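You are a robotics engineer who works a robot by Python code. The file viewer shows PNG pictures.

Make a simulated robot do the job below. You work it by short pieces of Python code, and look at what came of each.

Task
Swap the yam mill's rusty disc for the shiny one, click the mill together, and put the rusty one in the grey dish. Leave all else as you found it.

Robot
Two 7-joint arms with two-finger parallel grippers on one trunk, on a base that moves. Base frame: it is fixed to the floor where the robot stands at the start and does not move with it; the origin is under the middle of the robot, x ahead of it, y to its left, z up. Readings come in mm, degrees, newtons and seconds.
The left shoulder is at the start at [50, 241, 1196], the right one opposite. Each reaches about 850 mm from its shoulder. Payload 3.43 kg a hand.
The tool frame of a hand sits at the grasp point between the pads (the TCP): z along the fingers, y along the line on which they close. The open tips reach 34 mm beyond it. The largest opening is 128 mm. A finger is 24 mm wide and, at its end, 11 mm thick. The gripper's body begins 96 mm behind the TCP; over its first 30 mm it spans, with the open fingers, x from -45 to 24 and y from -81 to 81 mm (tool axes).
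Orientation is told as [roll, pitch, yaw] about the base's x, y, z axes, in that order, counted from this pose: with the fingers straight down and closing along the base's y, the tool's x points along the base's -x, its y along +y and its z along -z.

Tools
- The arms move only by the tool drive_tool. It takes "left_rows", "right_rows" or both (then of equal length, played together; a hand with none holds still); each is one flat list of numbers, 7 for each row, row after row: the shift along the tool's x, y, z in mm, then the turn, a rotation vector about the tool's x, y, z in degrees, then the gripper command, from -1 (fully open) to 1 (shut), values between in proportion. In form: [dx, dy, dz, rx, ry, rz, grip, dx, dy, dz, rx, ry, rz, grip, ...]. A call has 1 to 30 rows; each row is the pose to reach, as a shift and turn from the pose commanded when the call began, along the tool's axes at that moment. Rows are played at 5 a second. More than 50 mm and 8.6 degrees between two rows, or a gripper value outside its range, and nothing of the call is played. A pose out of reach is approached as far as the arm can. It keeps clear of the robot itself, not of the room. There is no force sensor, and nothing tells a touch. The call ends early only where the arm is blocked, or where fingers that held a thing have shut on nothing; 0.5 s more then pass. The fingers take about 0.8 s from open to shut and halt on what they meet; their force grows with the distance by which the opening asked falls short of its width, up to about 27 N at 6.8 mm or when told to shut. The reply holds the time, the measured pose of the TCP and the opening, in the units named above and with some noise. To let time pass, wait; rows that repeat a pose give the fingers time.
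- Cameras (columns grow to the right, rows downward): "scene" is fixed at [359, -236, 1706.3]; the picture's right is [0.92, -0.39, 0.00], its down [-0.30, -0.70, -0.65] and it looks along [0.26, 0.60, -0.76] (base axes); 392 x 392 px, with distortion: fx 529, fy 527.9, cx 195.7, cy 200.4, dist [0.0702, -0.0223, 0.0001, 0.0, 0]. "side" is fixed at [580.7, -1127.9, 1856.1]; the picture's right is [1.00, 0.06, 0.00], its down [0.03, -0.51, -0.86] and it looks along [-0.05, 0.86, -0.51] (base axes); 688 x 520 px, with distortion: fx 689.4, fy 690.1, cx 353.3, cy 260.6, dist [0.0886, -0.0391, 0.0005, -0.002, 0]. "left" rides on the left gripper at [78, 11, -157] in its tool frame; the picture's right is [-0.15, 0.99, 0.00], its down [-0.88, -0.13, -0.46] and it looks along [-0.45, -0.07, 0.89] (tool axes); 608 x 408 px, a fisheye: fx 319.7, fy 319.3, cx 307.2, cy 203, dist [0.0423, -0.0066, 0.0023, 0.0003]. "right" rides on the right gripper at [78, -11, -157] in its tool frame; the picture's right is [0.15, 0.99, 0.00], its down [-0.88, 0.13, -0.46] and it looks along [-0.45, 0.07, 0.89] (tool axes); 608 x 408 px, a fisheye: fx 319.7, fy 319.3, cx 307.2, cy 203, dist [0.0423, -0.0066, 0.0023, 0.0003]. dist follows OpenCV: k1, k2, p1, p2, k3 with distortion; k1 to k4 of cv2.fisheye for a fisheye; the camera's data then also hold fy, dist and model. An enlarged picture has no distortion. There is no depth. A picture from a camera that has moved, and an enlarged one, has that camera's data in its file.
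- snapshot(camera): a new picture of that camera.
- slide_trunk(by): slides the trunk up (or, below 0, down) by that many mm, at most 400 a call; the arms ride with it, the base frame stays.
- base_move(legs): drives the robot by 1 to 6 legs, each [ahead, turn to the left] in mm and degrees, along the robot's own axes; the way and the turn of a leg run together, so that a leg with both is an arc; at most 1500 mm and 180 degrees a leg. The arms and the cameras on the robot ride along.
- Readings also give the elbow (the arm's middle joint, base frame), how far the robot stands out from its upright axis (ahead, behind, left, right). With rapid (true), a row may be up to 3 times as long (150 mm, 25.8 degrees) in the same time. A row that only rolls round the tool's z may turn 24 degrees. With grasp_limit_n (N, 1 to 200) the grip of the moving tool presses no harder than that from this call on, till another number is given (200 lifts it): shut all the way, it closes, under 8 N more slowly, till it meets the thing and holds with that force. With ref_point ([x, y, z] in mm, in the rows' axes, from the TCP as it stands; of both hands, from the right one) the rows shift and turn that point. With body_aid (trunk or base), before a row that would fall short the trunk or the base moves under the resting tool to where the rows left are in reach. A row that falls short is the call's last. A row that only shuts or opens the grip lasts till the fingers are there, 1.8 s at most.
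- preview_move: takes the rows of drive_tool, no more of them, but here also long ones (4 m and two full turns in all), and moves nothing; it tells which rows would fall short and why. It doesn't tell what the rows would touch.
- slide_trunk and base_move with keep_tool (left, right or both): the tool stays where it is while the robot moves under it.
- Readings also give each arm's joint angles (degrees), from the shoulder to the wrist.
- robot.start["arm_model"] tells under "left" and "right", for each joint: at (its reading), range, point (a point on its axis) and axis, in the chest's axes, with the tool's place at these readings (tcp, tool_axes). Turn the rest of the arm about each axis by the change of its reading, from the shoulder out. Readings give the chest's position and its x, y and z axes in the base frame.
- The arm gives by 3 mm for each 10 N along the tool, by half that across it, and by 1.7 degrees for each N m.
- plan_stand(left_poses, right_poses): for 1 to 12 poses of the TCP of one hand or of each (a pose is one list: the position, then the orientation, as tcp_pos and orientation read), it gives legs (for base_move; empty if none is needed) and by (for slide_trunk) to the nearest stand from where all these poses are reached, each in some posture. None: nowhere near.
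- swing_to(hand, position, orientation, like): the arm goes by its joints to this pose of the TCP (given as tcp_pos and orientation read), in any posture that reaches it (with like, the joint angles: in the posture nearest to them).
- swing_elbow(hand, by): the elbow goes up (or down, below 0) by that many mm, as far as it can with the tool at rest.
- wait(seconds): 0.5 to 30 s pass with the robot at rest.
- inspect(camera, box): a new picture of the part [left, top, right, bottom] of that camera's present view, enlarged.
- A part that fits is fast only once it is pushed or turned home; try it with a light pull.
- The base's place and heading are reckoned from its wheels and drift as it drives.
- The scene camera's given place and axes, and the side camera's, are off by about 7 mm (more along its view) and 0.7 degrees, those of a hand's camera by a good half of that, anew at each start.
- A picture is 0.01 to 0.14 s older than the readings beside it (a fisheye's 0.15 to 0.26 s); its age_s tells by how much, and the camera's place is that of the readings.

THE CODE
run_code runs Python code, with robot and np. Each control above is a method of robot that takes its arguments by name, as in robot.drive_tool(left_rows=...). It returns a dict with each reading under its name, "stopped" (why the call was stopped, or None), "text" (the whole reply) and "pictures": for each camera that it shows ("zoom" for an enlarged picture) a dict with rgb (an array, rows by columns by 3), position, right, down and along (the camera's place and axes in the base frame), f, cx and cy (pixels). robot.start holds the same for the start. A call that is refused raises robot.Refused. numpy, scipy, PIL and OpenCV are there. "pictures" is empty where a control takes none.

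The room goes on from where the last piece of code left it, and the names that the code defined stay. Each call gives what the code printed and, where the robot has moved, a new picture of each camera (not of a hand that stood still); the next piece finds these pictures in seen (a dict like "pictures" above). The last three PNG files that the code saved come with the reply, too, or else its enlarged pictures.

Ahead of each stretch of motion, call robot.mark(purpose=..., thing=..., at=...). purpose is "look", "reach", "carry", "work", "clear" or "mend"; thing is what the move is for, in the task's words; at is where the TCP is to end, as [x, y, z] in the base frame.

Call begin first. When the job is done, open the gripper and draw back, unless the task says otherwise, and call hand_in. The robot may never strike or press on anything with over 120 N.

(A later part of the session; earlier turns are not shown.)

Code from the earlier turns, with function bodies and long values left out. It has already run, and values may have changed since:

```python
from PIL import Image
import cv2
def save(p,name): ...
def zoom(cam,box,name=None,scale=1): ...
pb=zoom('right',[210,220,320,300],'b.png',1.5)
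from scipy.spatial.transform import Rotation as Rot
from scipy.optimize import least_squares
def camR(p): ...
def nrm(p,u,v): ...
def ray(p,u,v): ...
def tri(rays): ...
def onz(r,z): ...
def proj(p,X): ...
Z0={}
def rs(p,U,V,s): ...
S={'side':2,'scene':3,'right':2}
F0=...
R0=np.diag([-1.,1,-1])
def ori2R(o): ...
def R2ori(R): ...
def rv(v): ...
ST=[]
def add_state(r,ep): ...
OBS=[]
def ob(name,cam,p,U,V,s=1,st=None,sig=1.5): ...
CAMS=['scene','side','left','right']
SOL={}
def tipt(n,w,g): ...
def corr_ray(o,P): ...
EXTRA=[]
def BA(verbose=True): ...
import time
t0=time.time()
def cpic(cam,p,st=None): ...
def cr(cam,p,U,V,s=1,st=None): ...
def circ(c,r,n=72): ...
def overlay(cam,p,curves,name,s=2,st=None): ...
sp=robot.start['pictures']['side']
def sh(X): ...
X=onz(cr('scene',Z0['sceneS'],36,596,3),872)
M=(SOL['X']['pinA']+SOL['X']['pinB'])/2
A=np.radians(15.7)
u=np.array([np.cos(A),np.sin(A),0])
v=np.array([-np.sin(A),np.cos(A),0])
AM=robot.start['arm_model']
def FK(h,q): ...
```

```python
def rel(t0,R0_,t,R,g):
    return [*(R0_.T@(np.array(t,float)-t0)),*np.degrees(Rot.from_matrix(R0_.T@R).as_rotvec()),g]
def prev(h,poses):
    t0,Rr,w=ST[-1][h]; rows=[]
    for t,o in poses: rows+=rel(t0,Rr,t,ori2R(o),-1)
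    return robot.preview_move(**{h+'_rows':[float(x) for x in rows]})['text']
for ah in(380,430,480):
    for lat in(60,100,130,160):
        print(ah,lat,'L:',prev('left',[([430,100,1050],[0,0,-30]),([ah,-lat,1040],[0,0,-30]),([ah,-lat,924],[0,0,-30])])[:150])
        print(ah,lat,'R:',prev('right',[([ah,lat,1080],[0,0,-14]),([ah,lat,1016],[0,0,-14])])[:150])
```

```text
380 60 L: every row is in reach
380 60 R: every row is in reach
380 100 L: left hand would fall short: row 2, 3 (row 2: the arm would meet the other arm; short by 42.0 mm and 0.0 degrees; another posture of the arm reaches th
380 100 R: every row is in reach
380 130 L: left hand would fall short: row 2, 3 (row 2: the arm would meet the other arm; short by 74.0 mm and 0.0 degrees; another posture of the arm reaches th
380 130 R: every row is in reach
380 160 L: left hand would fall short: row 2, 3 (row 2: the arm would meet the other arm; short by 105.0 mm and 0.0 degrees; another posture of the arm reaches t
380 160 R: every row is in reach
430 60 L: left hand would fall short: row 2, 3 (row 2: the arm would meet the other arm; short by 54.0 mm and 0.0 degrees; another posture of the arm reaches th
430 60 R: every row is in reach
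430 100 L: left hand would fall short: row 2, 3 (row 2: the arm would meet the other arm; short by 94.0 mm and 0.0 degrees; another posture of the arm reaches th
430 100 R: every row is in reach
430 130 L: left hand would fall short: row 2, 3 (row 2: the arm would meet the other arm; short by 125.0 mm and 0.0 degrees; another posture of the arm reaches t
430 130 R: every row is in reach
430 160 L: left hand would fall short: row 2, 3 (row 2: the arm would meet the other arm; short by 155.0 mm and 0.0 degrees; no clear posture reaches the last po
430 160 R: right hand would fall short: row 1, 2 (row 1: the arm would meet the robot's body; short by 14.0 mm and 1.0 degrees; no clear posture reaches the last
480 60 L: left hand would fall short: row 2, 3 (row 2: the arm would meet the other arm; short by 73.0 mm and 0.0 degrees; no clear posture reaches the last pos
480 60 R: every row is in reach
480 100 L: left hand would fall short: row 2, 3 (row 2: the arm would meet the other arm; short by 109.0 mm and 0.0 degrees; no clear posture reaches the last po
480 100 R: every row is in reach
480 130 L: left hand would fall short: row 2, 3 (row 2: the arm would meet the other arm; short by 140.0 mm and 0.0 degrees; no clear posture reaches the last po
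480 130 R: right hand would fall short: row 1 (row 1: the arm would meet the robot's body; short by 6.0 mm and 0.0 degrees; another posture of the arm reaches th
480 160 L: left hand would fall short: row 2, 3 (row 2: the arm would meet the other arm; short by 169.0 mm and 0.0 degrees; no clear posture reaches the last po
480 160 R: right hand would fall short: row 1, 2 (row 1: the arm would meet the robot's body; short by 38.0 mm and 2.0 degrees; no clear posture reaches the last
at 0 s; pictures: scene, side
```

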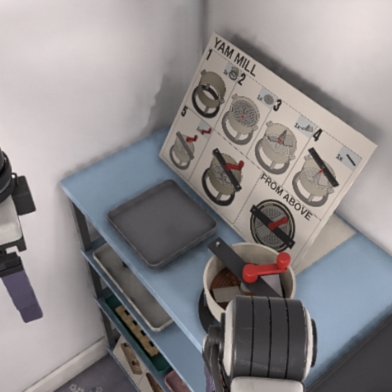

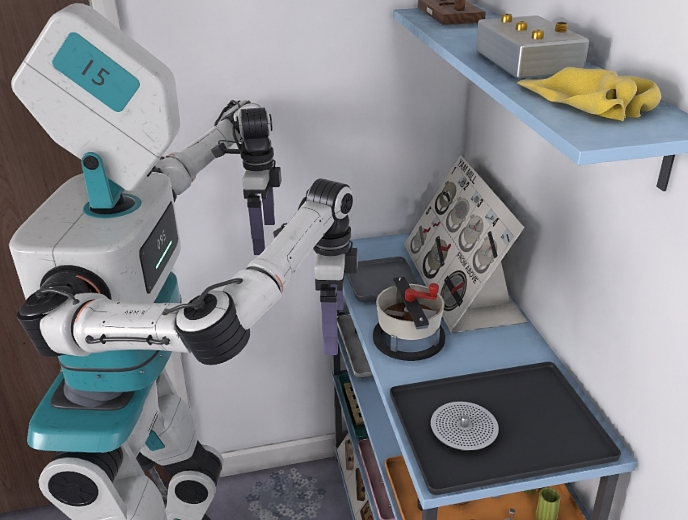

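```python
def ony(r,y):
    o,d=r; return o+d*(y-o[1])/d[1]
for uv in((330,190),(325,290),(250,375),(175,310),(30,170),(120,30),(200,30),(310,125)):
    print('head',uv,ony(cr('side',Z0['sideR'],*uv,2),-50))
print('neck',ony(cr('side',Z0['sideR'],220,407,2),0),'chest front',ony(cr('side',Z0['sideR'],312,490,2),0))
for z in(400,450,500): print('knee',onz(cr('left',Z0['leftB'],870,572,2),z),onz(cr('left',Z0['leftB'],480,636,2),z),onz(cr('side',Z0['sideR'],441,925,2),z))
print('wheel',onz(cr('left',Z0['leftB'],912,525,2),110))
for uv in((195,1082),(75,955)): print('chair foot',onz(cr('left',Z0['leftB'],*uv,2),0))
for ah,lat in((380,175),(380,190),(400,150),(400,160),(400,170),(420,150),(440,140),(460,130)):
    print(ah,lat,'R:',prev('right',[([ah,lat,1060],[0,0,-20]),([ah,lat,1016],[0,0,-20]),([ah,lat,924],[0,0,-20])])[:130])
def standeval(x0,y0,hd):
    Q=rv([0,0,hd]); o=np.array([x0,y0,0]); f=lambda X:Q.T@(np.array(X,float)-o)
    m,s,d=f([630,158,0]),f([731,-131,0]),f([562,400,0])
    w=d[:2]-[50,241]; a=np.arctan2(w[1],w[0])+np.arccos((310**2+w@w-300**2)/(2*310*np.linalg.norm(w))); e=o+Q@[50+310*np.cos(a),241+310*np.sin(a),0]
    c=f([359,-236,1706]); m3=f([630,158,960]); rr=[(c+(m3-c)*(1706-z)/746)[:2].round() for z in(1500,1430,1370)]
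    print((x0,y0,hd),'mill',m[:2].round(),'shiny',s[:2].round(),'elbow v',round(e@v),'knee u',round((o+Q@[200,190,0])@u),'ray',*rr)
for st in((260,0,0),(260,-25,4),(265,-50,8),(275,-75,12),(287,-97,15.7),(240,-25,5),(240,-45,8),(245,-60,10)): standeval(*st)
```

```text
head (330, 190) [ 220.81  -50.   1503.22]
head (325, 290) [ 203.84  -50.   1417.58]
head (250, 375) [ 125.7   -50.   1338.12]
head (175, 310) [  71.63  -50.   1397.89]
head (30, 170) [ -22.93  -50.   1517.67]
head (120, 30) [  76.5  -50.  1626.8]
head (200, 30) [ 138.8   -50.   1626.94]
head (310, 125) [ 212.62  -50.   1555.29]
neck [  70.46    0.   1281.22] chest front [ 143.22    0.   1194.43]
knee [144.8  179.88 400.  ] [ 142.71 -189.04  400.  ] [142.32 189.3  400.  ]
knee [149.28 182.72 450.  ] [ 147.31 -165.31  450.  ] [157.37 144.07 450.  ]
knee [153.75 185.55 500.  ] [ 151.9  -141.58  500.  ] [172.42  98.84 500.  ]
wheel [ 79.64 220.53 110.  ]
chair foot [  682.   -1132.19     0.  ]
chair foot [  441.94 -1199.25     0.  ]
380 175 R: right hand would fall short: row 1, 2, 3 (row 1: the arm would meet the robot's body; short by 14.0 mm and 1.0 degrees; no clear p
380 190 R: right hand would fall short: row 1, 2, 3 (row 1: the arm would meet the robot's body; short by 31.0 mm and 2.0 degrees; no clear p
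400 150 R: every row is in reach
400 160 R: every row is in reach
400 170 R: right hand would fall short: row 1, 2, 3 (row 1: the arm would meet the robot's body; short by 12.0 mm and 1.0 degrees; no clear p
420 150 R: every row is in reach
440 140 R: every row is in reach
460 130 R: every row is in reach
(260, 0, 0) mill [370. 158.] shiny [ 471. -131.] elbow v 448 knee u 494 ray [ 174. -127.] [199. -90.] [221. -59.]
(260, -25, 4) mill [382. 157.] shiny [ 462. -139.] elbow v 430 knee u 478 ray [ 166. -114.] [194. -79.] [218. -49.]
(265, -50, 8) mill [390. 155.] shiny [ 450. -145.] elbow v 411 knee u 465 ray [ 156. -100.] [187. -67.] [213. -39.]
(275, -75, 12) mill [396. 154.] shiny [ 434. -150.] elbow v 389 knee u 456 ray [145. -84.] [177. -53.] [205. -27.]
(287, -97, 15.7) mill [399. 153.] shiny [ 418. -153.] elbow v 369 knee u 450 ray [133. -69.] [168. -40.] [197. -15.]
(240, -25, 5) mill [404. 148.] shiny [ 480. -148.] elbow v 430 knee u 456 ray [ 184. -119.] [213. -84.] [237. -54.]
(240, -45, 8) mill [414. 147.] shiny [ 474. -153.] elbow v 414 knee u 443 ray [ 181. -108.] [211. -75.] [237. -47.]
(245, -60, 10) mill [417. 148.] shiny [ 466. -154.] elbow v 401 knee u 438 ray [174. -99.] [206. -67.] [233. -40.]
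at 0 s; pictures: scene, side
```

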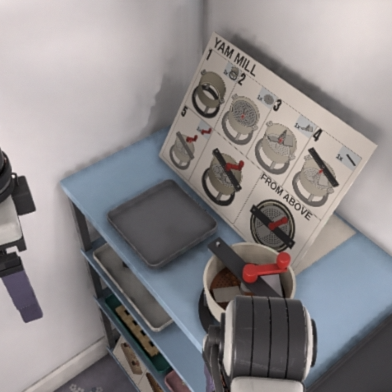

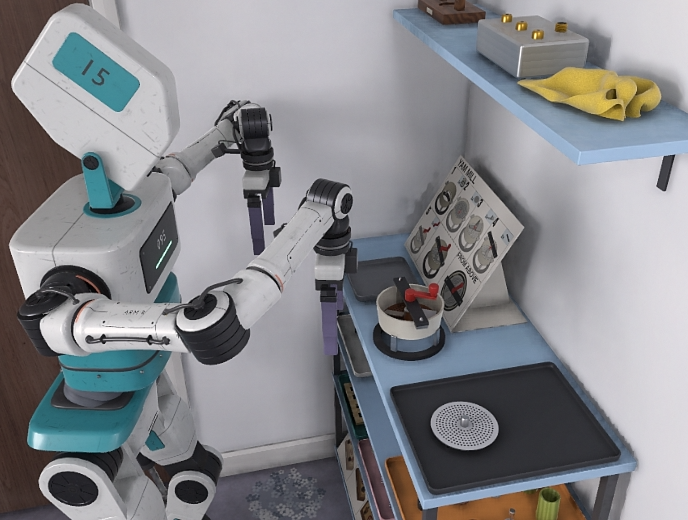

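```python
standeval(236,-72,15)
def simlegs(legs,x=0,y=0,h=0):
    for s,a in legs:
        for i in range(50):
            h+=a/100; x+=s/50*np.cos(np.radians(h)); y+=s/50*np.sin(np.radians(h)); h+=a/100
    return np.array([x,y,h])
f=lambda p:[[30,-p[0]],[p[1],0],[50,p[0]+15]]
s=least_squares(lambda p:simlegs(f(p))[:2]-[236,-72],[20,170]); legs=[[float(round(a,1)),float(round(b,1))] for a,b in f(s.x)]; print(legs)
robot.mark(purpose='reach',thing="the yam mill's crank",at=[630,158,1018])
r=robot.base_move(legs=legs); print(r['text']); add_state(r,1)
```

```text
(236, -72, 15) mill [440. 120.] shiny [ 463. -185.] elbow v 388 knee u 410 ray [ 177. -105.] [211. -75.] [240. -50.]
[[30.0, -21.9], [169.9, 0.0], [50.0, 36.9]]
clock: 4.5
left_tcp_pos: [463.5, 225.3, 1129.3]
left_orientation: [-0.1, 0.0, 16.0]
left_width: 127.8
left_joint angles: [113.1, 58.0, -77.8, 128.2, -59.7, 106.1, -103.9]
left_elbow: [303.0, 465.4, 1271.6]
right_tcp_pos: [725.1, -31.0, 1113.8]
right_orientation: [0.1, 0.0, 15.9]
right_width: 128.3
right_joint angles: [103.3, 23.2, -80.7, 83.8, -79.1, 105.5, -116.8]
right_elbow: [649.1, -311.8, 1263.3]
trunk travel left (down, up): [-367.0, 34.0]
robot x, y, heading: [235.3, -69.9, 16.0]
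stands out: [528.0, 280.0, 556.0, 411.0]
chest position: [234.1, -69.2, 1194.9]
chest axes: [[0.962, 0.2731, -0.0001], [-0.2731, 0.962, 0.0], [0.0001, 0.0, 1.0]]
at 4 s; pictures: scene, right, left, side
```

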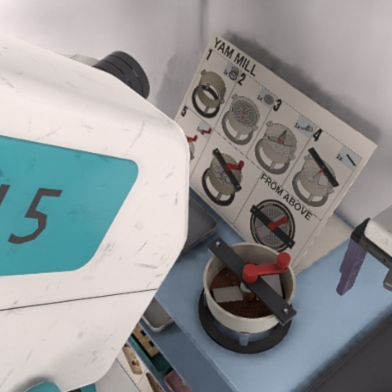

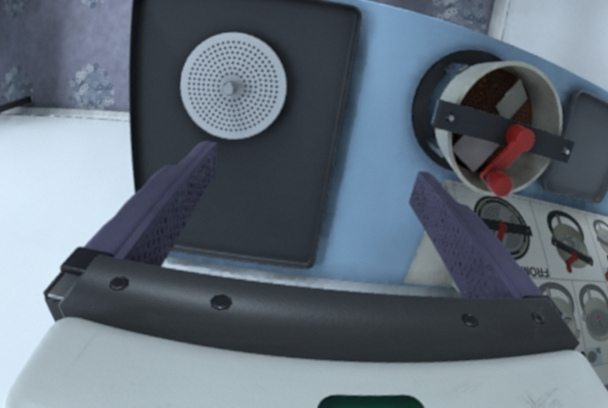

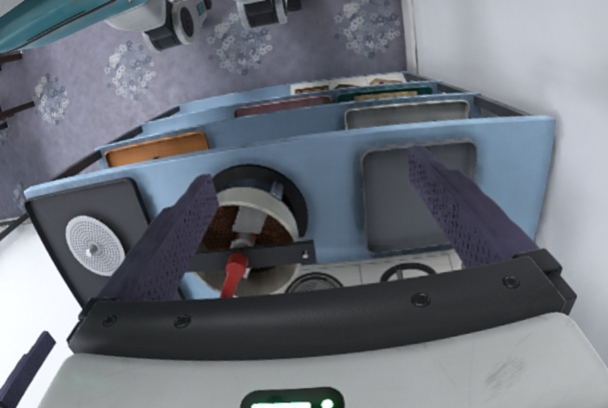

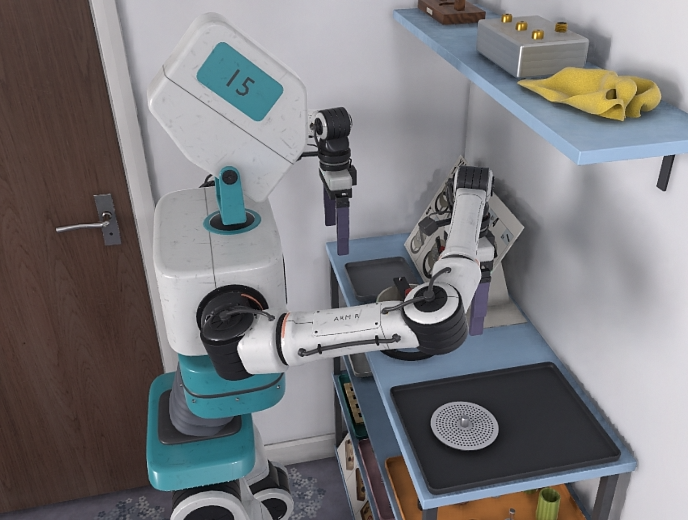

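```python
Z1={}
Z1['scene']=zoom('scene',[195,228,305,338],'a.png',3)
Z1['right']=zoom('right',[425,55,580,200],'b.png',2)
Z1['left']=zoom('left',[190,175,325,305],'c.png',2)
```

```text
at 4 s; pictures: a.png, b.png, c.png
```

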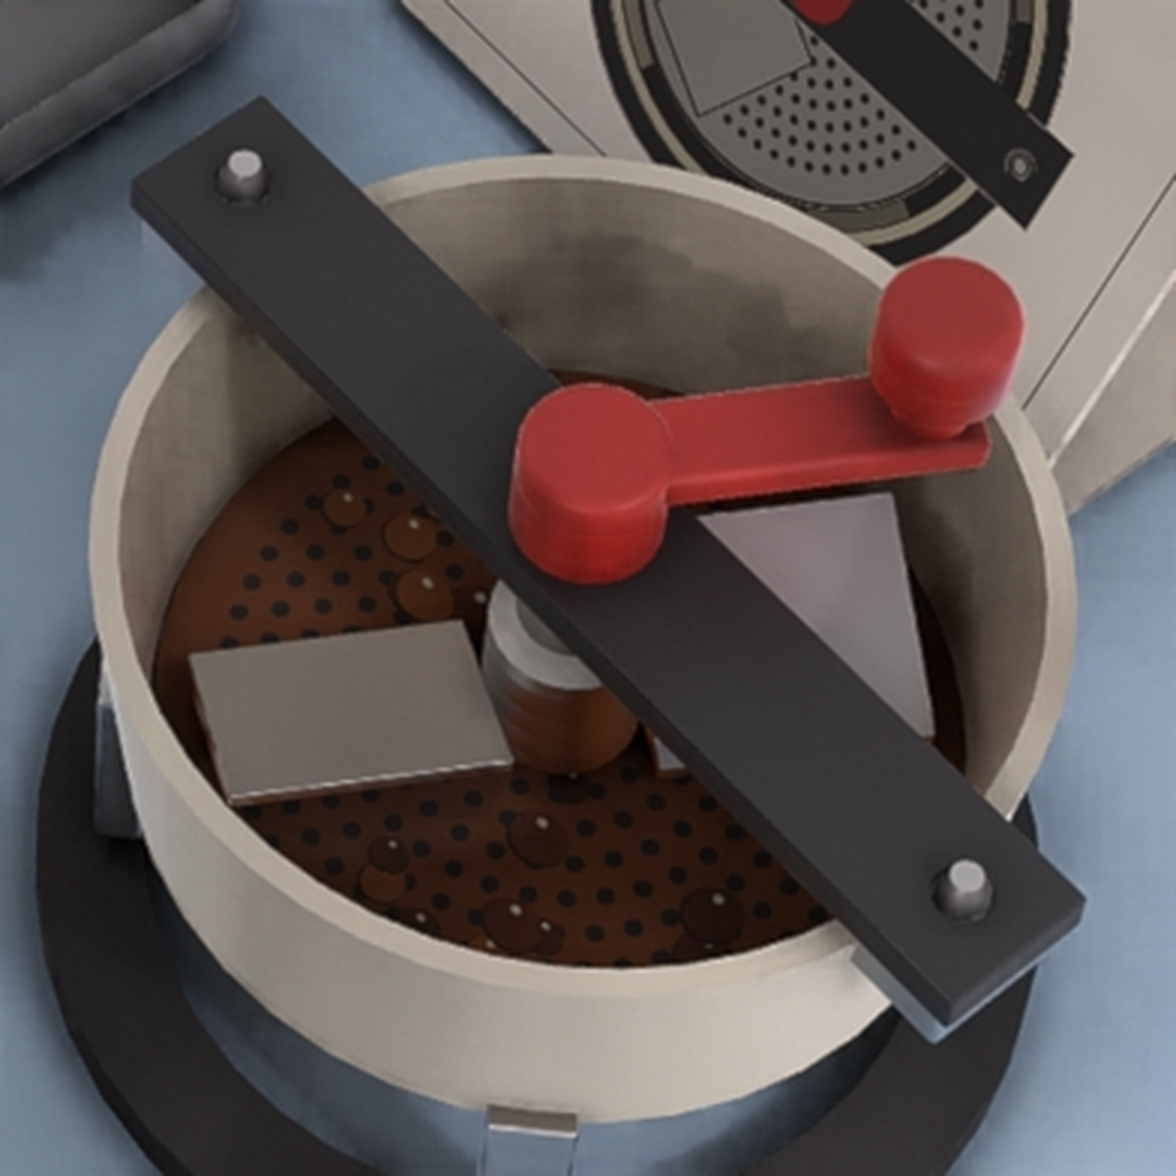

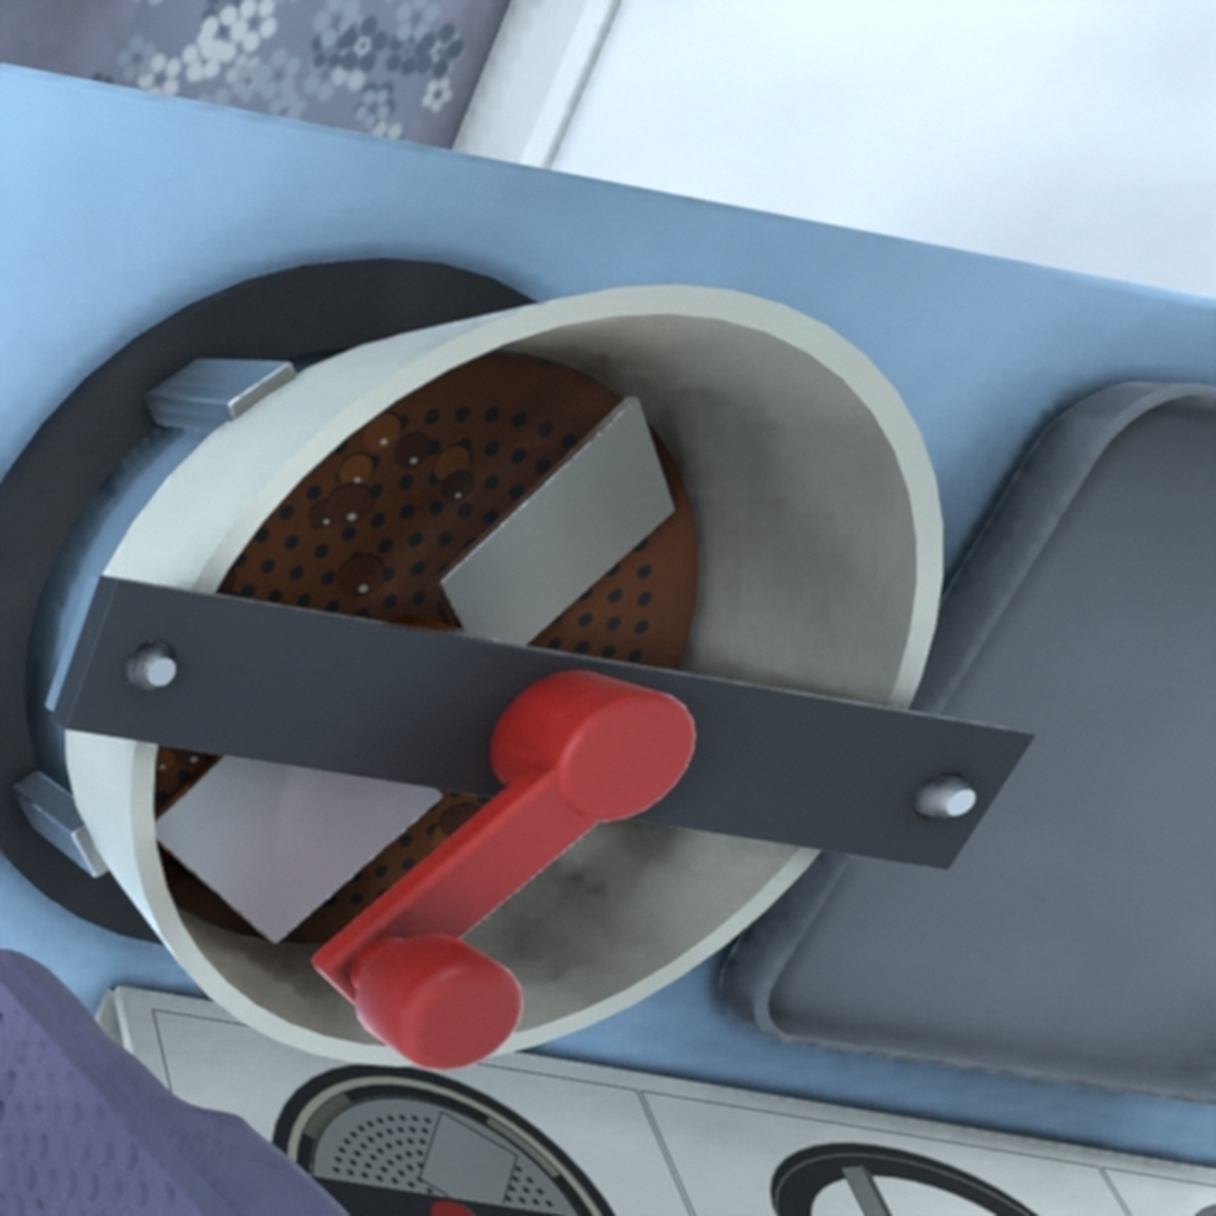

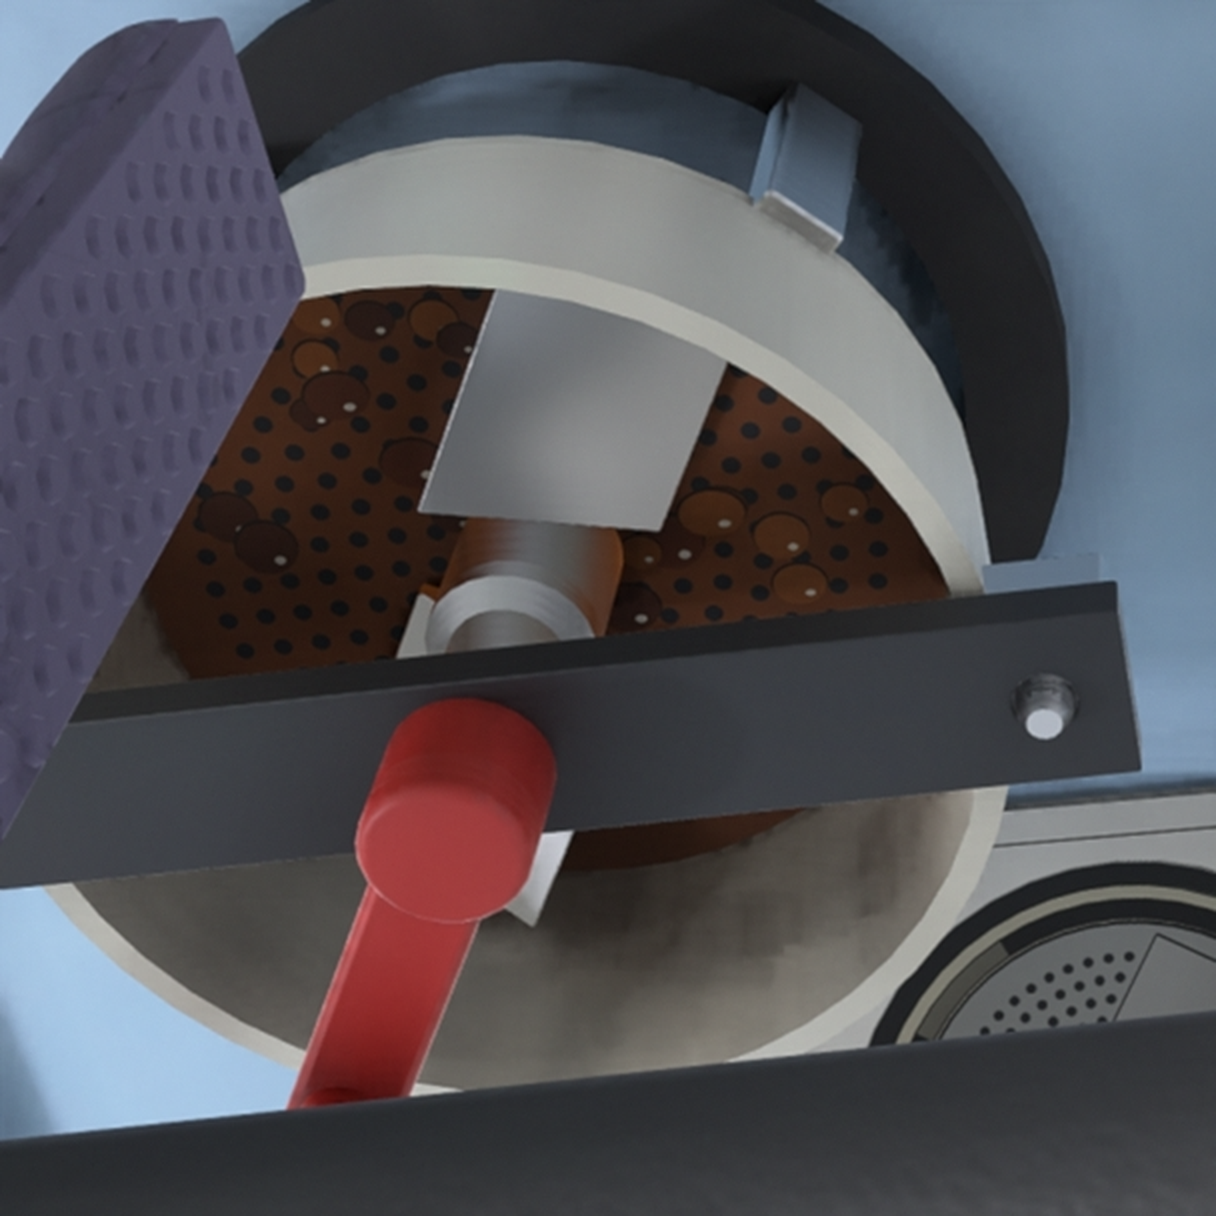

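```python
Z1['rdisc']=zoom('right',[170,25,295,145]); Z1['ldisc']=zoom('left',[55,205,135,285])
Image.fromarray(np.hstack([Z1['rdisc']['rgb'],Z1['ldisc']['rgb']])).save('a.png')
Z1['sideF']=zoom('side',[310,205,500,345],'b.png',2)
Z1['sceneF']=zoom('scene',[315,220,392,300],'c.png',2)
```

```text
at 4 s; pictures: a.png, b.png, c.png
```

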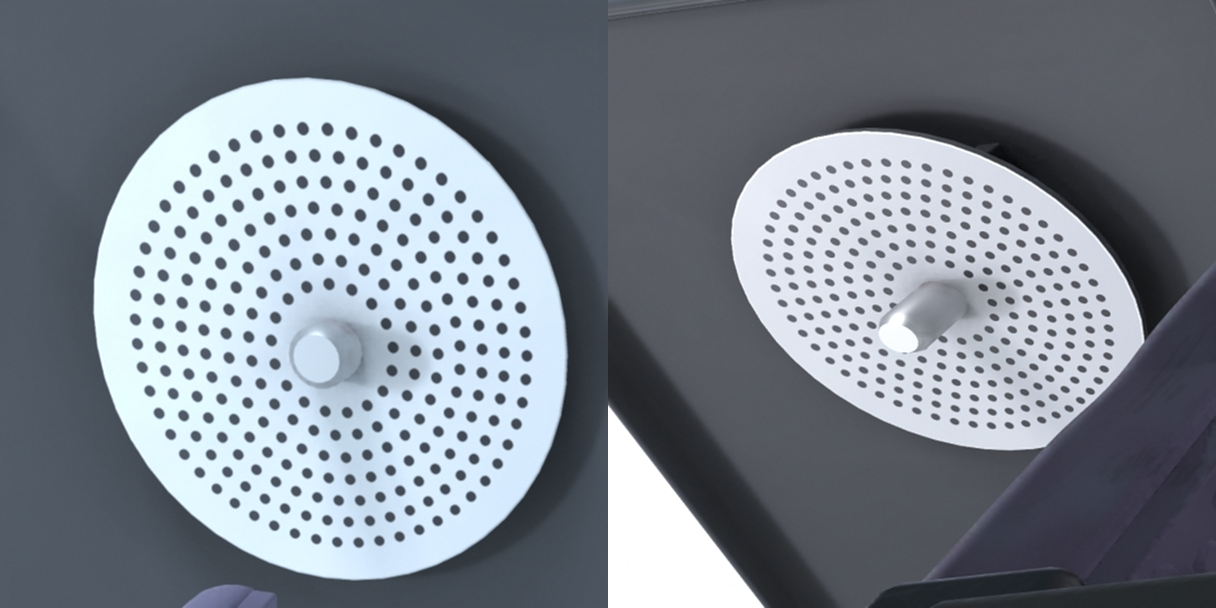

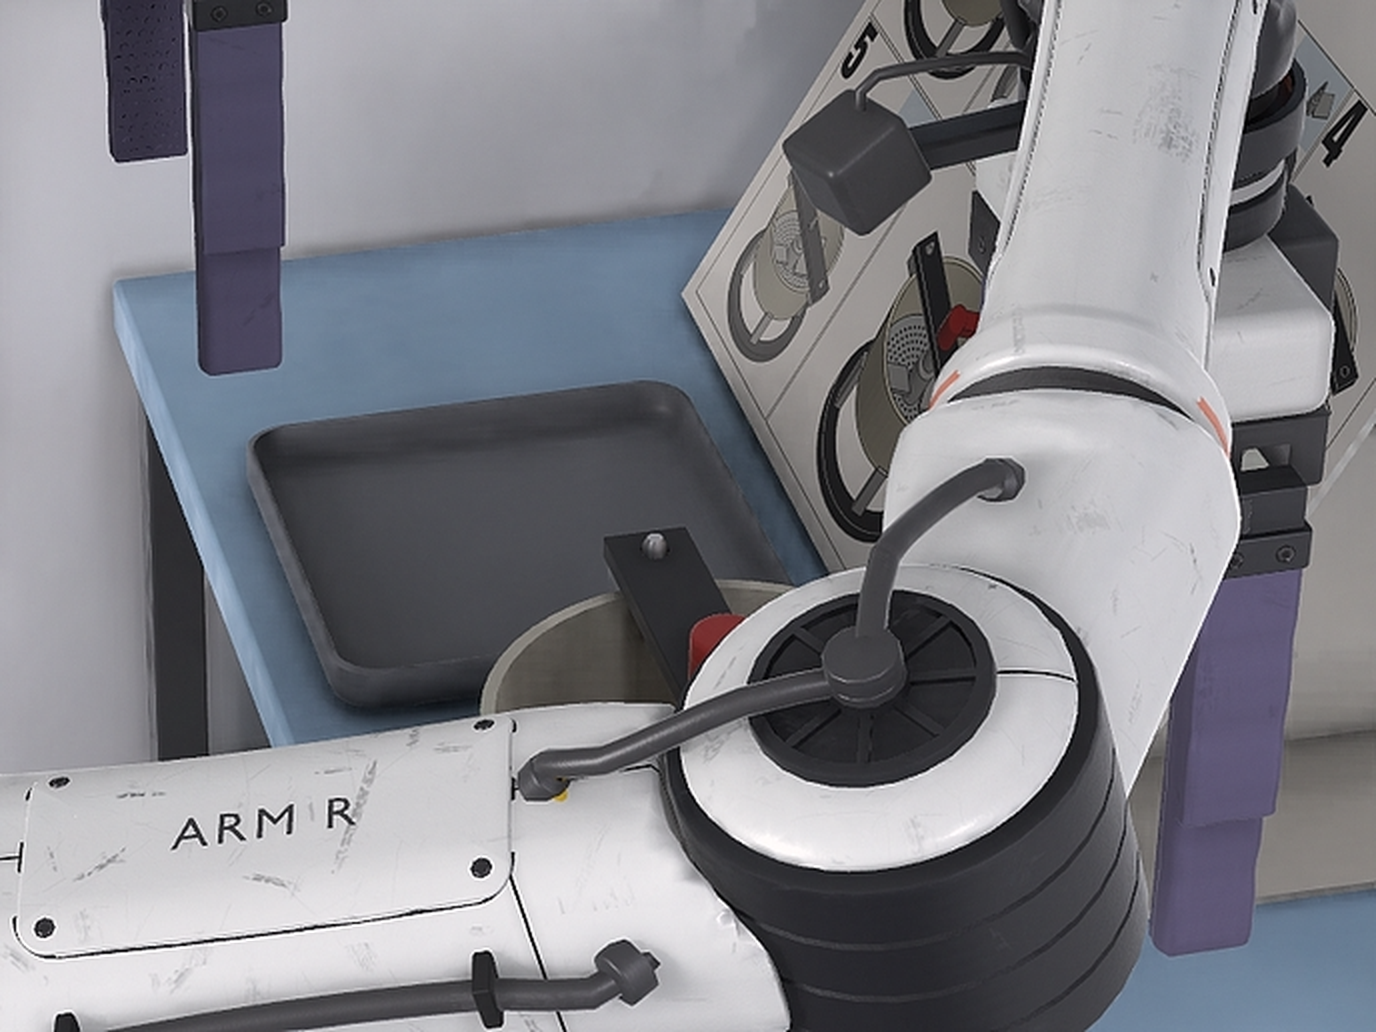

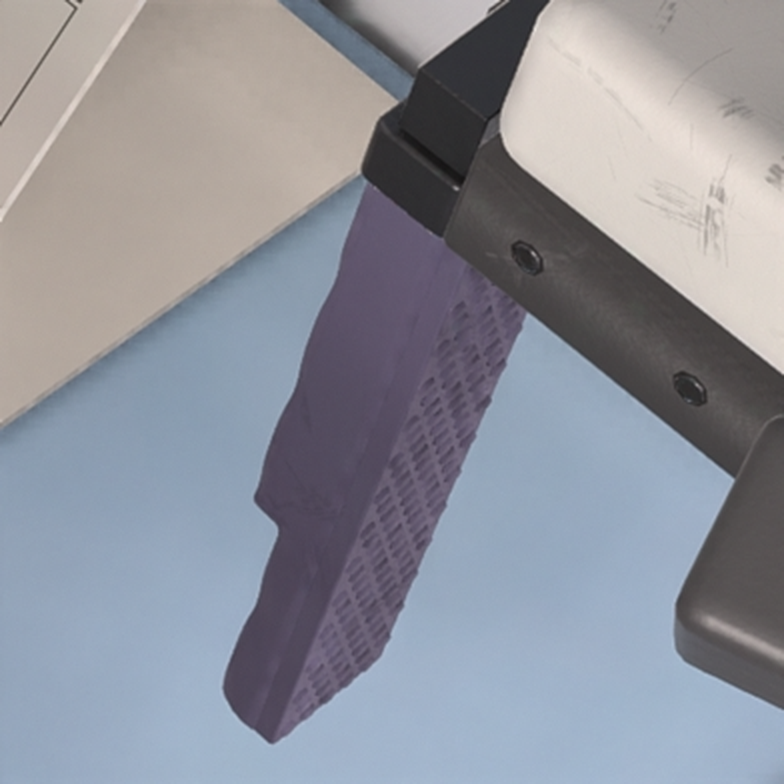

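```python
F1={'pinA':{'scene':(244,163),'right':(961,800),'left':(1044,724)},
'pinB':{'scene':(965,874),'right':(162,670)},
'barA_l':{'right':(1035,736),'left':(1119,612)},
'barA_r':{'right':(948,869),'left':(1142,770)},
'barB_l':{'scene':(948,1000),'right':(122,579)},
'barB_r':{'scene':(1085,899),'right':(69,729)},
'hub':{'right':(628,755),'left':(444,852)},
'knob':{'right':(462,1015)},
'bl1':{'scene':(190,655),'right':(676,511)},
'bl2':{'scene':(463,620),'left':(660,531)},
'bl3':{'scene':(513,762),'right':(441,582),'left':(419,512)},
'bl4':{'scene':(230,798),'right':(636,397)},
'bl5':{'scene':(891,494),'left':(532,926)}}
for k,f in F1.items():
    for c,uv in f.items(): ob(k,c,Z1[c],*uv,3 if c=='scene' else 2,sig=3 if k in('hub','knob') else 1.5)
ob('bl1','side',Z0['side'],205,679,2,sig=2); ob('bl3','side',Z0['side'],466,786,2,sig=2); ob('bl5','side',Z0['side'],1060,706,2,sig=2)
ob('peg','side',Z0['disc'],516,301,1.5); ob('peg','right',Z1['rdisc'],316,359,1,sig=1); ob('peg','left',Z1['ldisc'],899-608,338,1,sig=1)
ob('T:left:+:+:i','side',Z1['sideF'],114,162,2,sig=2); ob('T:left:+:-:i','side',Z1['sideF'],187,154,2,sig=2)
ob('T:left:-:+:o','side',Z1['sideF'],205,376,2,sig=2); ob('T:left:-:-:o','side',Z1['sideF'],282,366,2,sig=2)
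ob('T:right:-:+:o','side',Z1['sideF'],1164,957,2,sig=2); ob('T:right:-:-:o','side',Z1['sideF'],1248,944,2,sig=2)
ob('T:right:+:+:i','scene',Z1['sceneF'],273,745,2,sig=3); ob('T:right:+:-:i','scene',Z1['sceneF'],382,657,2,sig=3)
ob('tabFL','side',Z1['sideF'],113,281,2,sig=3)
BA()
print(camR(Z1['right'])-camR(r['pictures']['right']) if r['pictures'] else None, Z1['right']['position'], ST[-1]['right'][0]+ST[-1]['right'][1]@[78,-11,-157])
```

```text
cost 46.43137999144189 n 99
scene [  5.55  -5.8  -14.56  -0.1    0.03  -0.25] [2.3  2.03 1.31 0.14 0.16 0.11]
side [-0.92 -2.37 -2.45 -0.34 -0.1   0.69] [2.36 2.53 3.03 0.1  0.09 0.11]
left [ 0.12 -1.01 -0.16 -0.26 -0.47 -0.11] [0.75 0.78 1.28 0.15 0.15 0.11]
right [-7.06 -0.03  6.84 -0.32  0.14  0.23] [0.57 0.69 1.08 0.14 0.13 0.08]
g [-0.33  0.29  0.03  0.37] b [-0.04  2.88 -0.13]
barA_l [594.14 246.67 978.22] [0.52 0.62 0.99]
barA_r [620.46 253.79 978.29] [0.55 0.65 1.01]
barB_l [643.2   66.6  978.15] [0.48 0.49 1.  ]
barB_r [669.83  73.54 978.37] [0.5  0.51 1.03]
bl1 [580.14 190.04 927.12] [0.54 0.77 1.19]
bl2 [623.7  178.51 927.2 ] [0.65 0.61 1.19]
bl3 [614.38 144.06 943.21] [0.51 0.55 1.04]
bl4 [571.14 155.8  942.34] [0.55 0.78 1.4 ]
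bl5 [692.63 164.18 943.29] [0.63 0.63 1.12]
hub [631.52 160.16 998.5 ] [0.52 0.58 1.04]
knob [ 681.98  146.9  1024.37] [0.57 0.87 1.23]
lowknob [ 670.83 -108.51  633.44] [3.28 1.59 6.51]
lowwheel [541.98 242.46 125.21] [ 3.21  3.62 12.74]
peg [ 733.06 -130.49  904.54] [0.71 0.75 1.31]
pinA [610.19 238.68 983.71] [0.52 0.6  0.98]
pinB [653.43  81.05 983.69] [0.48 0.48 0.98]
sh2FL [406.59 598.32 617.56] [ 2.37  7.78 11.07]
sh3FL [406.2  595.42 391.5 ] [ 2.84  8.88 15.56]
shBL [627.18 592.96 870.48] [1.55 5.09 3.79]
shFoot [915.14 228.51 871.61] [1.74 2.54 2.7 ]
shI1 [ 855.96  222.66 1109.22] [1.36 2.05 1.94]
shI2 [793.56 206.95 993.61] [1.24 2.05 2.14]
shTL [ 771.61  622.1  1134.31] [1.83 4.95 2.82]
shTR [ 873.52  217.08 1136.21] [1.39 2.03 1.9 ]
tabFL [400.32 599.56 869.01] [1.43 4.66 3.52]
None [ 651.9  -64.  1272.1] [ 653.17  -63.21 1270.78]
at 4 s; pictures: none, as the robot has not moved
```

```python
from scipy.spatial.transform import Slerp
from scipy.ndimage import uniform_filter1d
CMD={h:[ST[-1][h][0].copy(),ST[-1][h][1].copy(),-1.0] for h in('left','right')}
def G(w): return float(np.clip(1-2*w/128,-1,1))
def plan(h,wps,step=38,astep=6.5,rnd=1.0):
    # wps: (pos, orientation or R, grip or None); returns sampler over 0..1 and length in rows
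    P=[CMD[h][0]];Rs=[CMD[h][1]];g=[CMD[h][2]]
    for p,o,gg in wps:
        P.append(np.array(p,float)); Rs.append(Rs[-1] if o is None else (ori2R(o) if np.ndim(o)==1 else o)); g.append(g[-1] if gg is None else gg)
    c=[0]
    for i in range(1,len(P)):
        c.append(c[-1]+max(np.linalg.norm(P[i]-P[i-1])/step,np.degrees(Rot.from_matrix(Rs[i-1].T@Rs[i]).magnitude())/astep,1e-3))
    c=np.array(c); P=np.array(P); sl=Slerp(c,Rot.from_matrix(Rs))
    def f(s):
        x=min(max(s*c[-1],0),c[-1]); w=min(rnd/2,x,c[-1]-x); xs=np.linspace(x-w,x+w,11)
        return np.array([np.interp(xs,c,P[:,k]).mean() for k in range(3)]),sl(x).as_matrix(),float(np.interp(x,c,g))
    return f,c[-1]
def ease(n):
    w=np.ones(n)
    for i,a in enumerate((.35,.75)):
        if n>2*i+2: w[i]=a
    for i,a in enumerate((.25,.55,.85)):
        if n>2*i+1: w[-1-i]=min(w[-1-i],a)
    return np.cumsum(w)/w.sum()
LAST={}
def go(left=None,right=None,n=None,preview=False,step=38,astep=7,rnd=1.0,quiet=False,**kw):
    pl={h:plan(h,w,step,astep,rnd) for h,w in(('left',left),('right',right)) if w}
    L=max(p[1] for p in pl.values())
    if n is None:
        n=1
        while np.diff(np.r_[0,ease(n)]).max()*L>1.1: n+=1
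    args={};end={}
    for h,(f,_) in pl.items():
        rows=[]
        for s in ease(n):
            p,R,g=f(s); rows+=rel(CMD[h][0],CMD[h][1],p,R,g)
        args[h+'_rows']=[float(x) for x in rows]; end[h]=[p,R,g]
    if preview: 
        t=robot.preview_move(**args)['text']; print(n,'rows:',t); return t.startswith('every')
    r=robot.drive_tool(**args,**kw); LAST['r']=r; CMD.update(end); add_state(r,1)
    keys={'clock','trunk travel left (down, up)','robot x, y, heading','stands out','chest position','chest axes'}
    extra=[l for l in r['text'].split('\n') if not(l.startswith(('left_','right_')) or l.split(':')[0] in keys)]
    if r['stopped'] or extra: print('!!',r['stopped'],extra)
    if not quiet:
        for h in pl: print(h,'n',n,'cmd',CMD[h][0],'meas-cmd',np.array(r[h+'_tcp_pos'])-CMD[h][0],'ori',r[h+'_orientation'],'w',r[h+'_width'],'elbow v',round(np.array(r[h+'_elbow'])@v),'q',np.round(r[h+'_joint angles']),'chest z',r['chest position'][2])
    return r
def grip(h,g,**kw): return go(**{h:[(CMD[h][0],None,g)]},n=1,**kw)
M=np.array([631.7,160.0])
mv=dict(right=[([642,135,1080],[0,0,-14.7],G(52)),([*M,1042],[0,0,-14.7],G(50))],left=[([470,305,1095],[0,0,60],G(90))])
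if go(**mv,preview=True):
    robot.mark(purpose='reach',thing="the yam mill's crank",at=[*M,1015.5])
    go(**mv)
    Z2={'right':zoom('right',[220,120,440,290],'a.png',2),'scene':zoom('scene',[195,190,335,330],'b.png',2),'side':zoom('side',[365,255,465,330],'c.png',1.5)}
```

```text
8 rows: every row is in reach
!! None ["left joints allow a turn about the tool's z of: [90.0, -250.0]", "right joints allow a turn about the tool's z of: [250.0, -90.0]"]
left n 8 cmd [ 470.  305. 1095.] meas-cmd [-1.2 -0.3 -0.3] ori [0.0, 0.2, 60.0] w 91.4 elbow v 397 q [109.  71. -83. 126. -69. 107. -78.] chest z 1194.8
right n 8 cmd [ 631.7  160.  1042. ] meas-cmd [-1.8  1.6 -0.5] ori [-0.2, -0.2, -14.8] w 51.1 elbow v -295 q [102. -10. -90.  64. -79.  93. -74.] chest z 1194.8
at 6 s; pictures: scene, right, left, side, a.png, b.png, c.png
```

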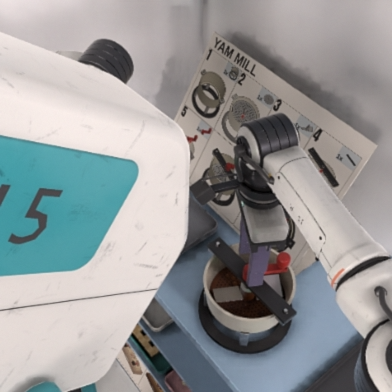

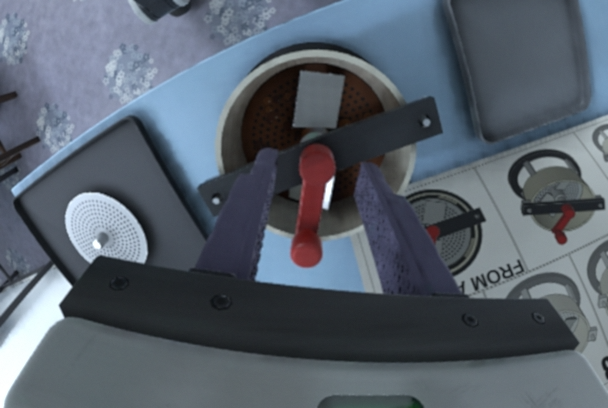

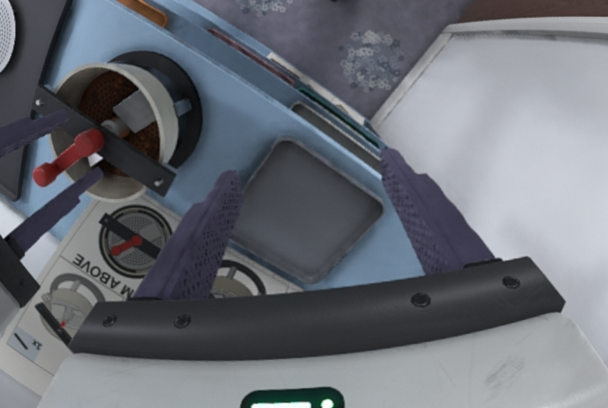

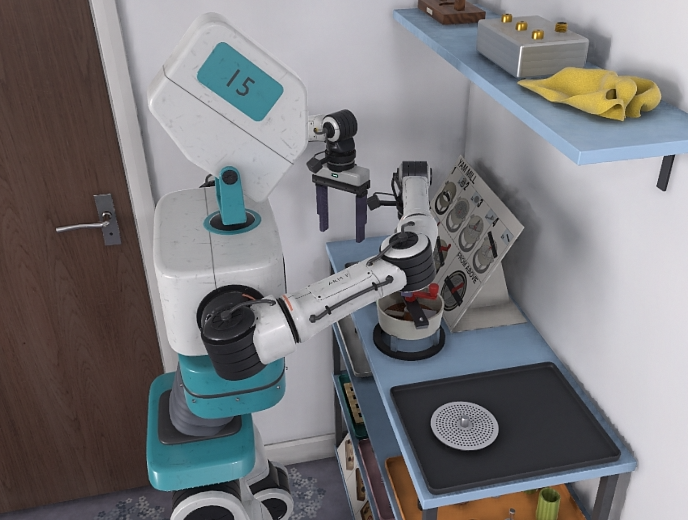

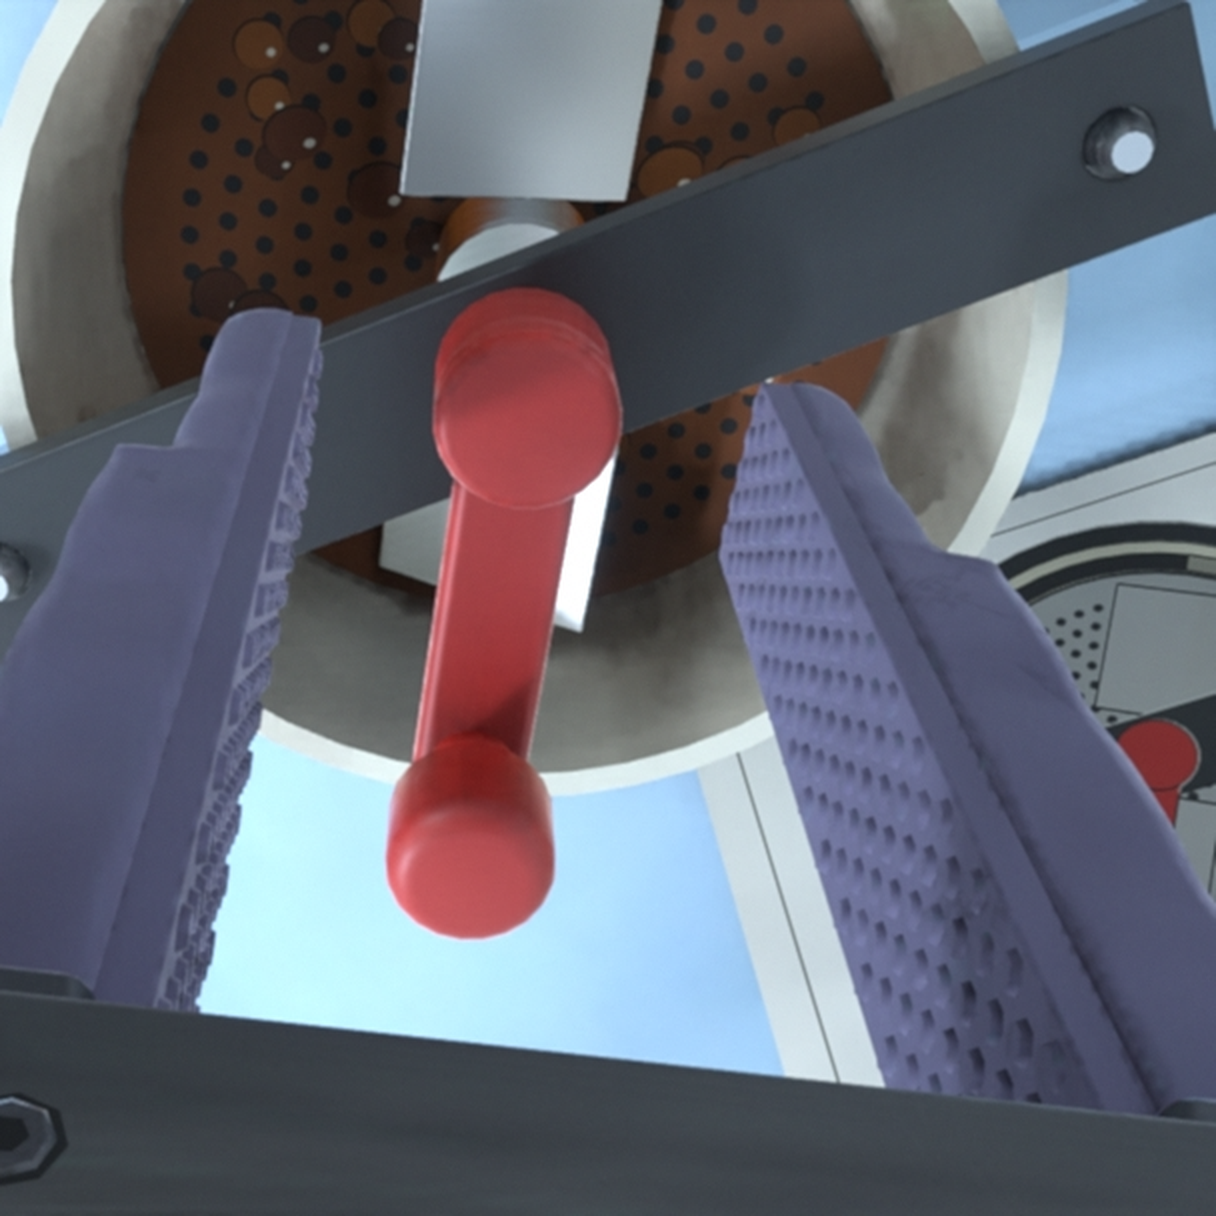

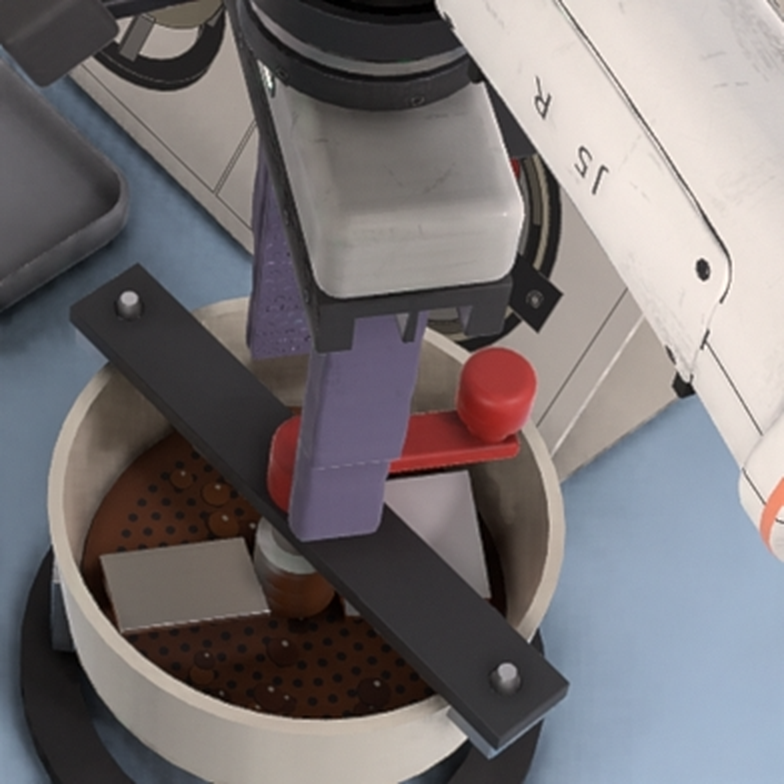

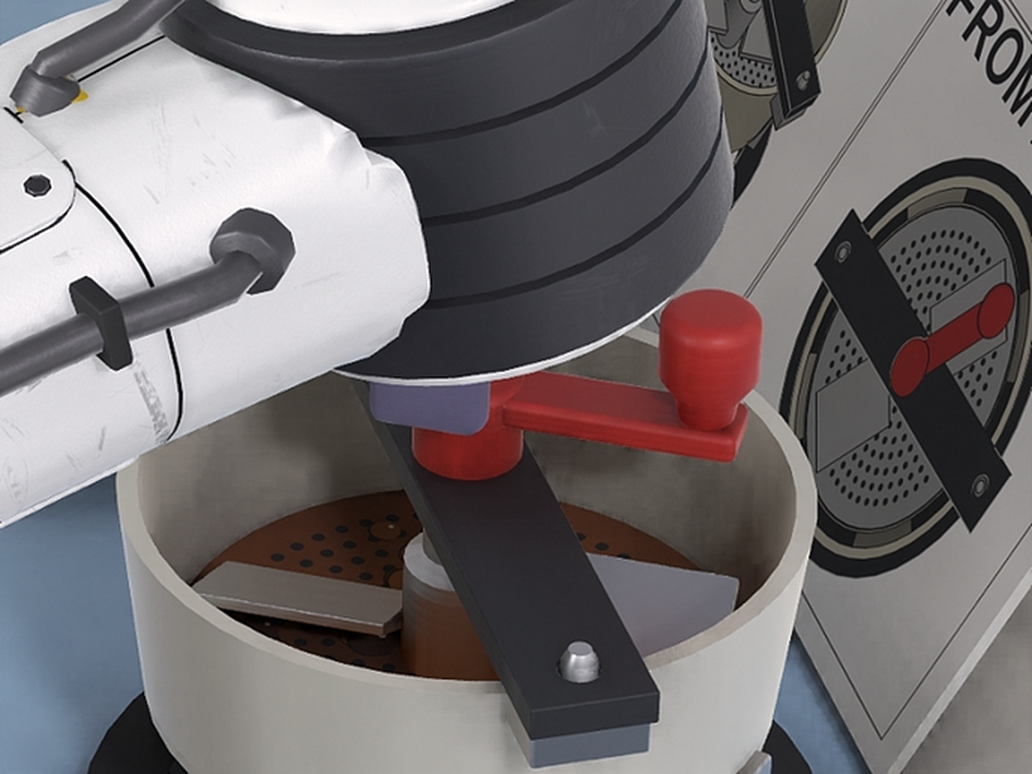

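```python
for k,uv in {'pinA':(1133,153),'hub':(528,421),'knob':(471,866),'bl2':(626,202),'bl3':(403,194),'bl5':(581,631)}.items(): ob(k,'right',Z2['right'],*uv,2,sig=3.5 if k in('hub','knob') else 2)
ob('T:right:+:+:i','right',Z2['right'],762,383,2,sig=4); ob('T:right:+:-:i','right',Z2['right'],720,556,2,sig=4); ob('T:right:-:+:i','right',Z2['right'],321,318,2,sig=4)
ob('T:right:+:+:i','scene',Z2['scene'],253,362,2,sig=1.5); ob('T:right:-:+:o','scene',Z2['scene'],298,543,2,sig=2); ob('T:right:-:-:o','scene',Z2['scene'],378,535,2,sig=2)
ob('T:right:-:+:o','side',Z2['side'],372,421,1.5,sig=3); ob('T:right:-:-:o','side',Z2['side'],478,436,1.5,sig=3)
BA(False)
def tcpS(h,st=None):
    st=len(ST)-1 if st is None else st; t,R,w=ST[st][h]; e=SOL['st'].get((st,h),np.zeros(6)); return t+e[:3],rv(e[3:])@R
X=SOL['X']; print(X['hub'],(X['pinA']+X['pinB'])/2,X['barA_l'][2],'tcp',tcpS('right')[0],R2ori(tcpS('right')[1]),'read',ST[-1]['right'][0])
RC={h:ST[0][h][1].T@camR(robot.start['pictures'][h]) for h in('left','right')}
def pic_tcp(h,p):
    R=camR(p)@RC[h].T; return p['position']-R@[78,11 if h=='left' else -11,-157],R2ori(R)
print(pic_tcp('right',Z2['right']),pic_tcp('right',seen['right']),pic_tcp('right',robot.snapshot(camera='right')['pictures']['right']))
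print(SOL['cam'],SOL['g'])
```

```text
big T:right:+:+:i right 0 3.0
  big knob right 2 2.6
[631.31 160.94 997.89] [631.64 160.72 983.02] 977.5324509622014 tcp [ 630.36  161.04 1041.74] [ -0.22  -0.24 -14.81] read [ 629.9  161.6 1041.5]
(array([ 628.74,  160.82, 1041.36]), array([ -0.35,  -0.02, -14.76])) (array([ 628.74,  160.82, 1041.36]), array([ -0.35,  -0.02, -14.76])) (array([ 628.74,  160.82, 1041.36]), array([ -0.35,  -0.02, -14.76]))
{'scene': array([  6.88,  -4.76, -14.64,  -0.04,  -0.07,  -0.27]), 'side': array([-0.04, -0.97, -3.72, -0.29, -0.13,  0.72]), 'left': array([ 0.4 , -0.68, -0.5 , -0.15, -0.44, -0.19]), 'right': array([-6.58,  1.22,  6.64, -0.19,  0.07,  0.15])} [-0.33  0.41  0.04  1.17]
at 6 s; pictures: none, as the robot has not moved
```

```python
_go=go
def go(**kw):
    import io,contextlib
    b=io.StringIO()
    with contextlib.redirect_stdout(b): r=_go(**kw)
    for l in b.getvalue().splitlines():
        if l.startswith('!! None'):
            ex=[e for e in eval(l[8:]) if 'joints allow' not in e]
            if ex: print('!!',ex)
        else: print(l)
    return r
robot.mark(purpose='reach',thing="the yam mill's crank",at=[631.5,160.8,1015])
CR=CMD['right'][0]+[1.3,-0.2,-26.8]
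go(right=[(CR+[0,0,15],None,G(44)),(CR,None,G(36))],step=14)
grip('right',1)
CR_R=CMD['right'][1].copy()
Z3={'right':zoom('right',[190,80,450,290],'a.png',2),'left':zoom('left',[20,50,210,210],'b.png',1.5),'side':zoom('side',[360,275,465,365],'c.png',1.5),'scene':zoom('scene',[185,228,315,358])}; Z3['st']=len(ST)-1
```

```text
right n 4 cmd [ 633.   159.8 1015.2] meas-cmd [ 0.7 -0.9 -0. ] ori [-0.1, -0.2, -14.8] w 35.4 elbow v -300 q [ 99.  -9. -92.  66. -80.  91. -74.] chest z 1194.8
right n 1 cmd [ 633.   159.8 1015.2] meas-cmd [ 0.8 -0.9  0.1] ori [-0.1, -0.2, -14.9] w 22.8 elbow v -300 q [ 99.  -9. -92.  66. -80.  91. -74.] chest z 1194.8
at 9 s; pictures: scene, right, side, a.png, b.png, c.png
```

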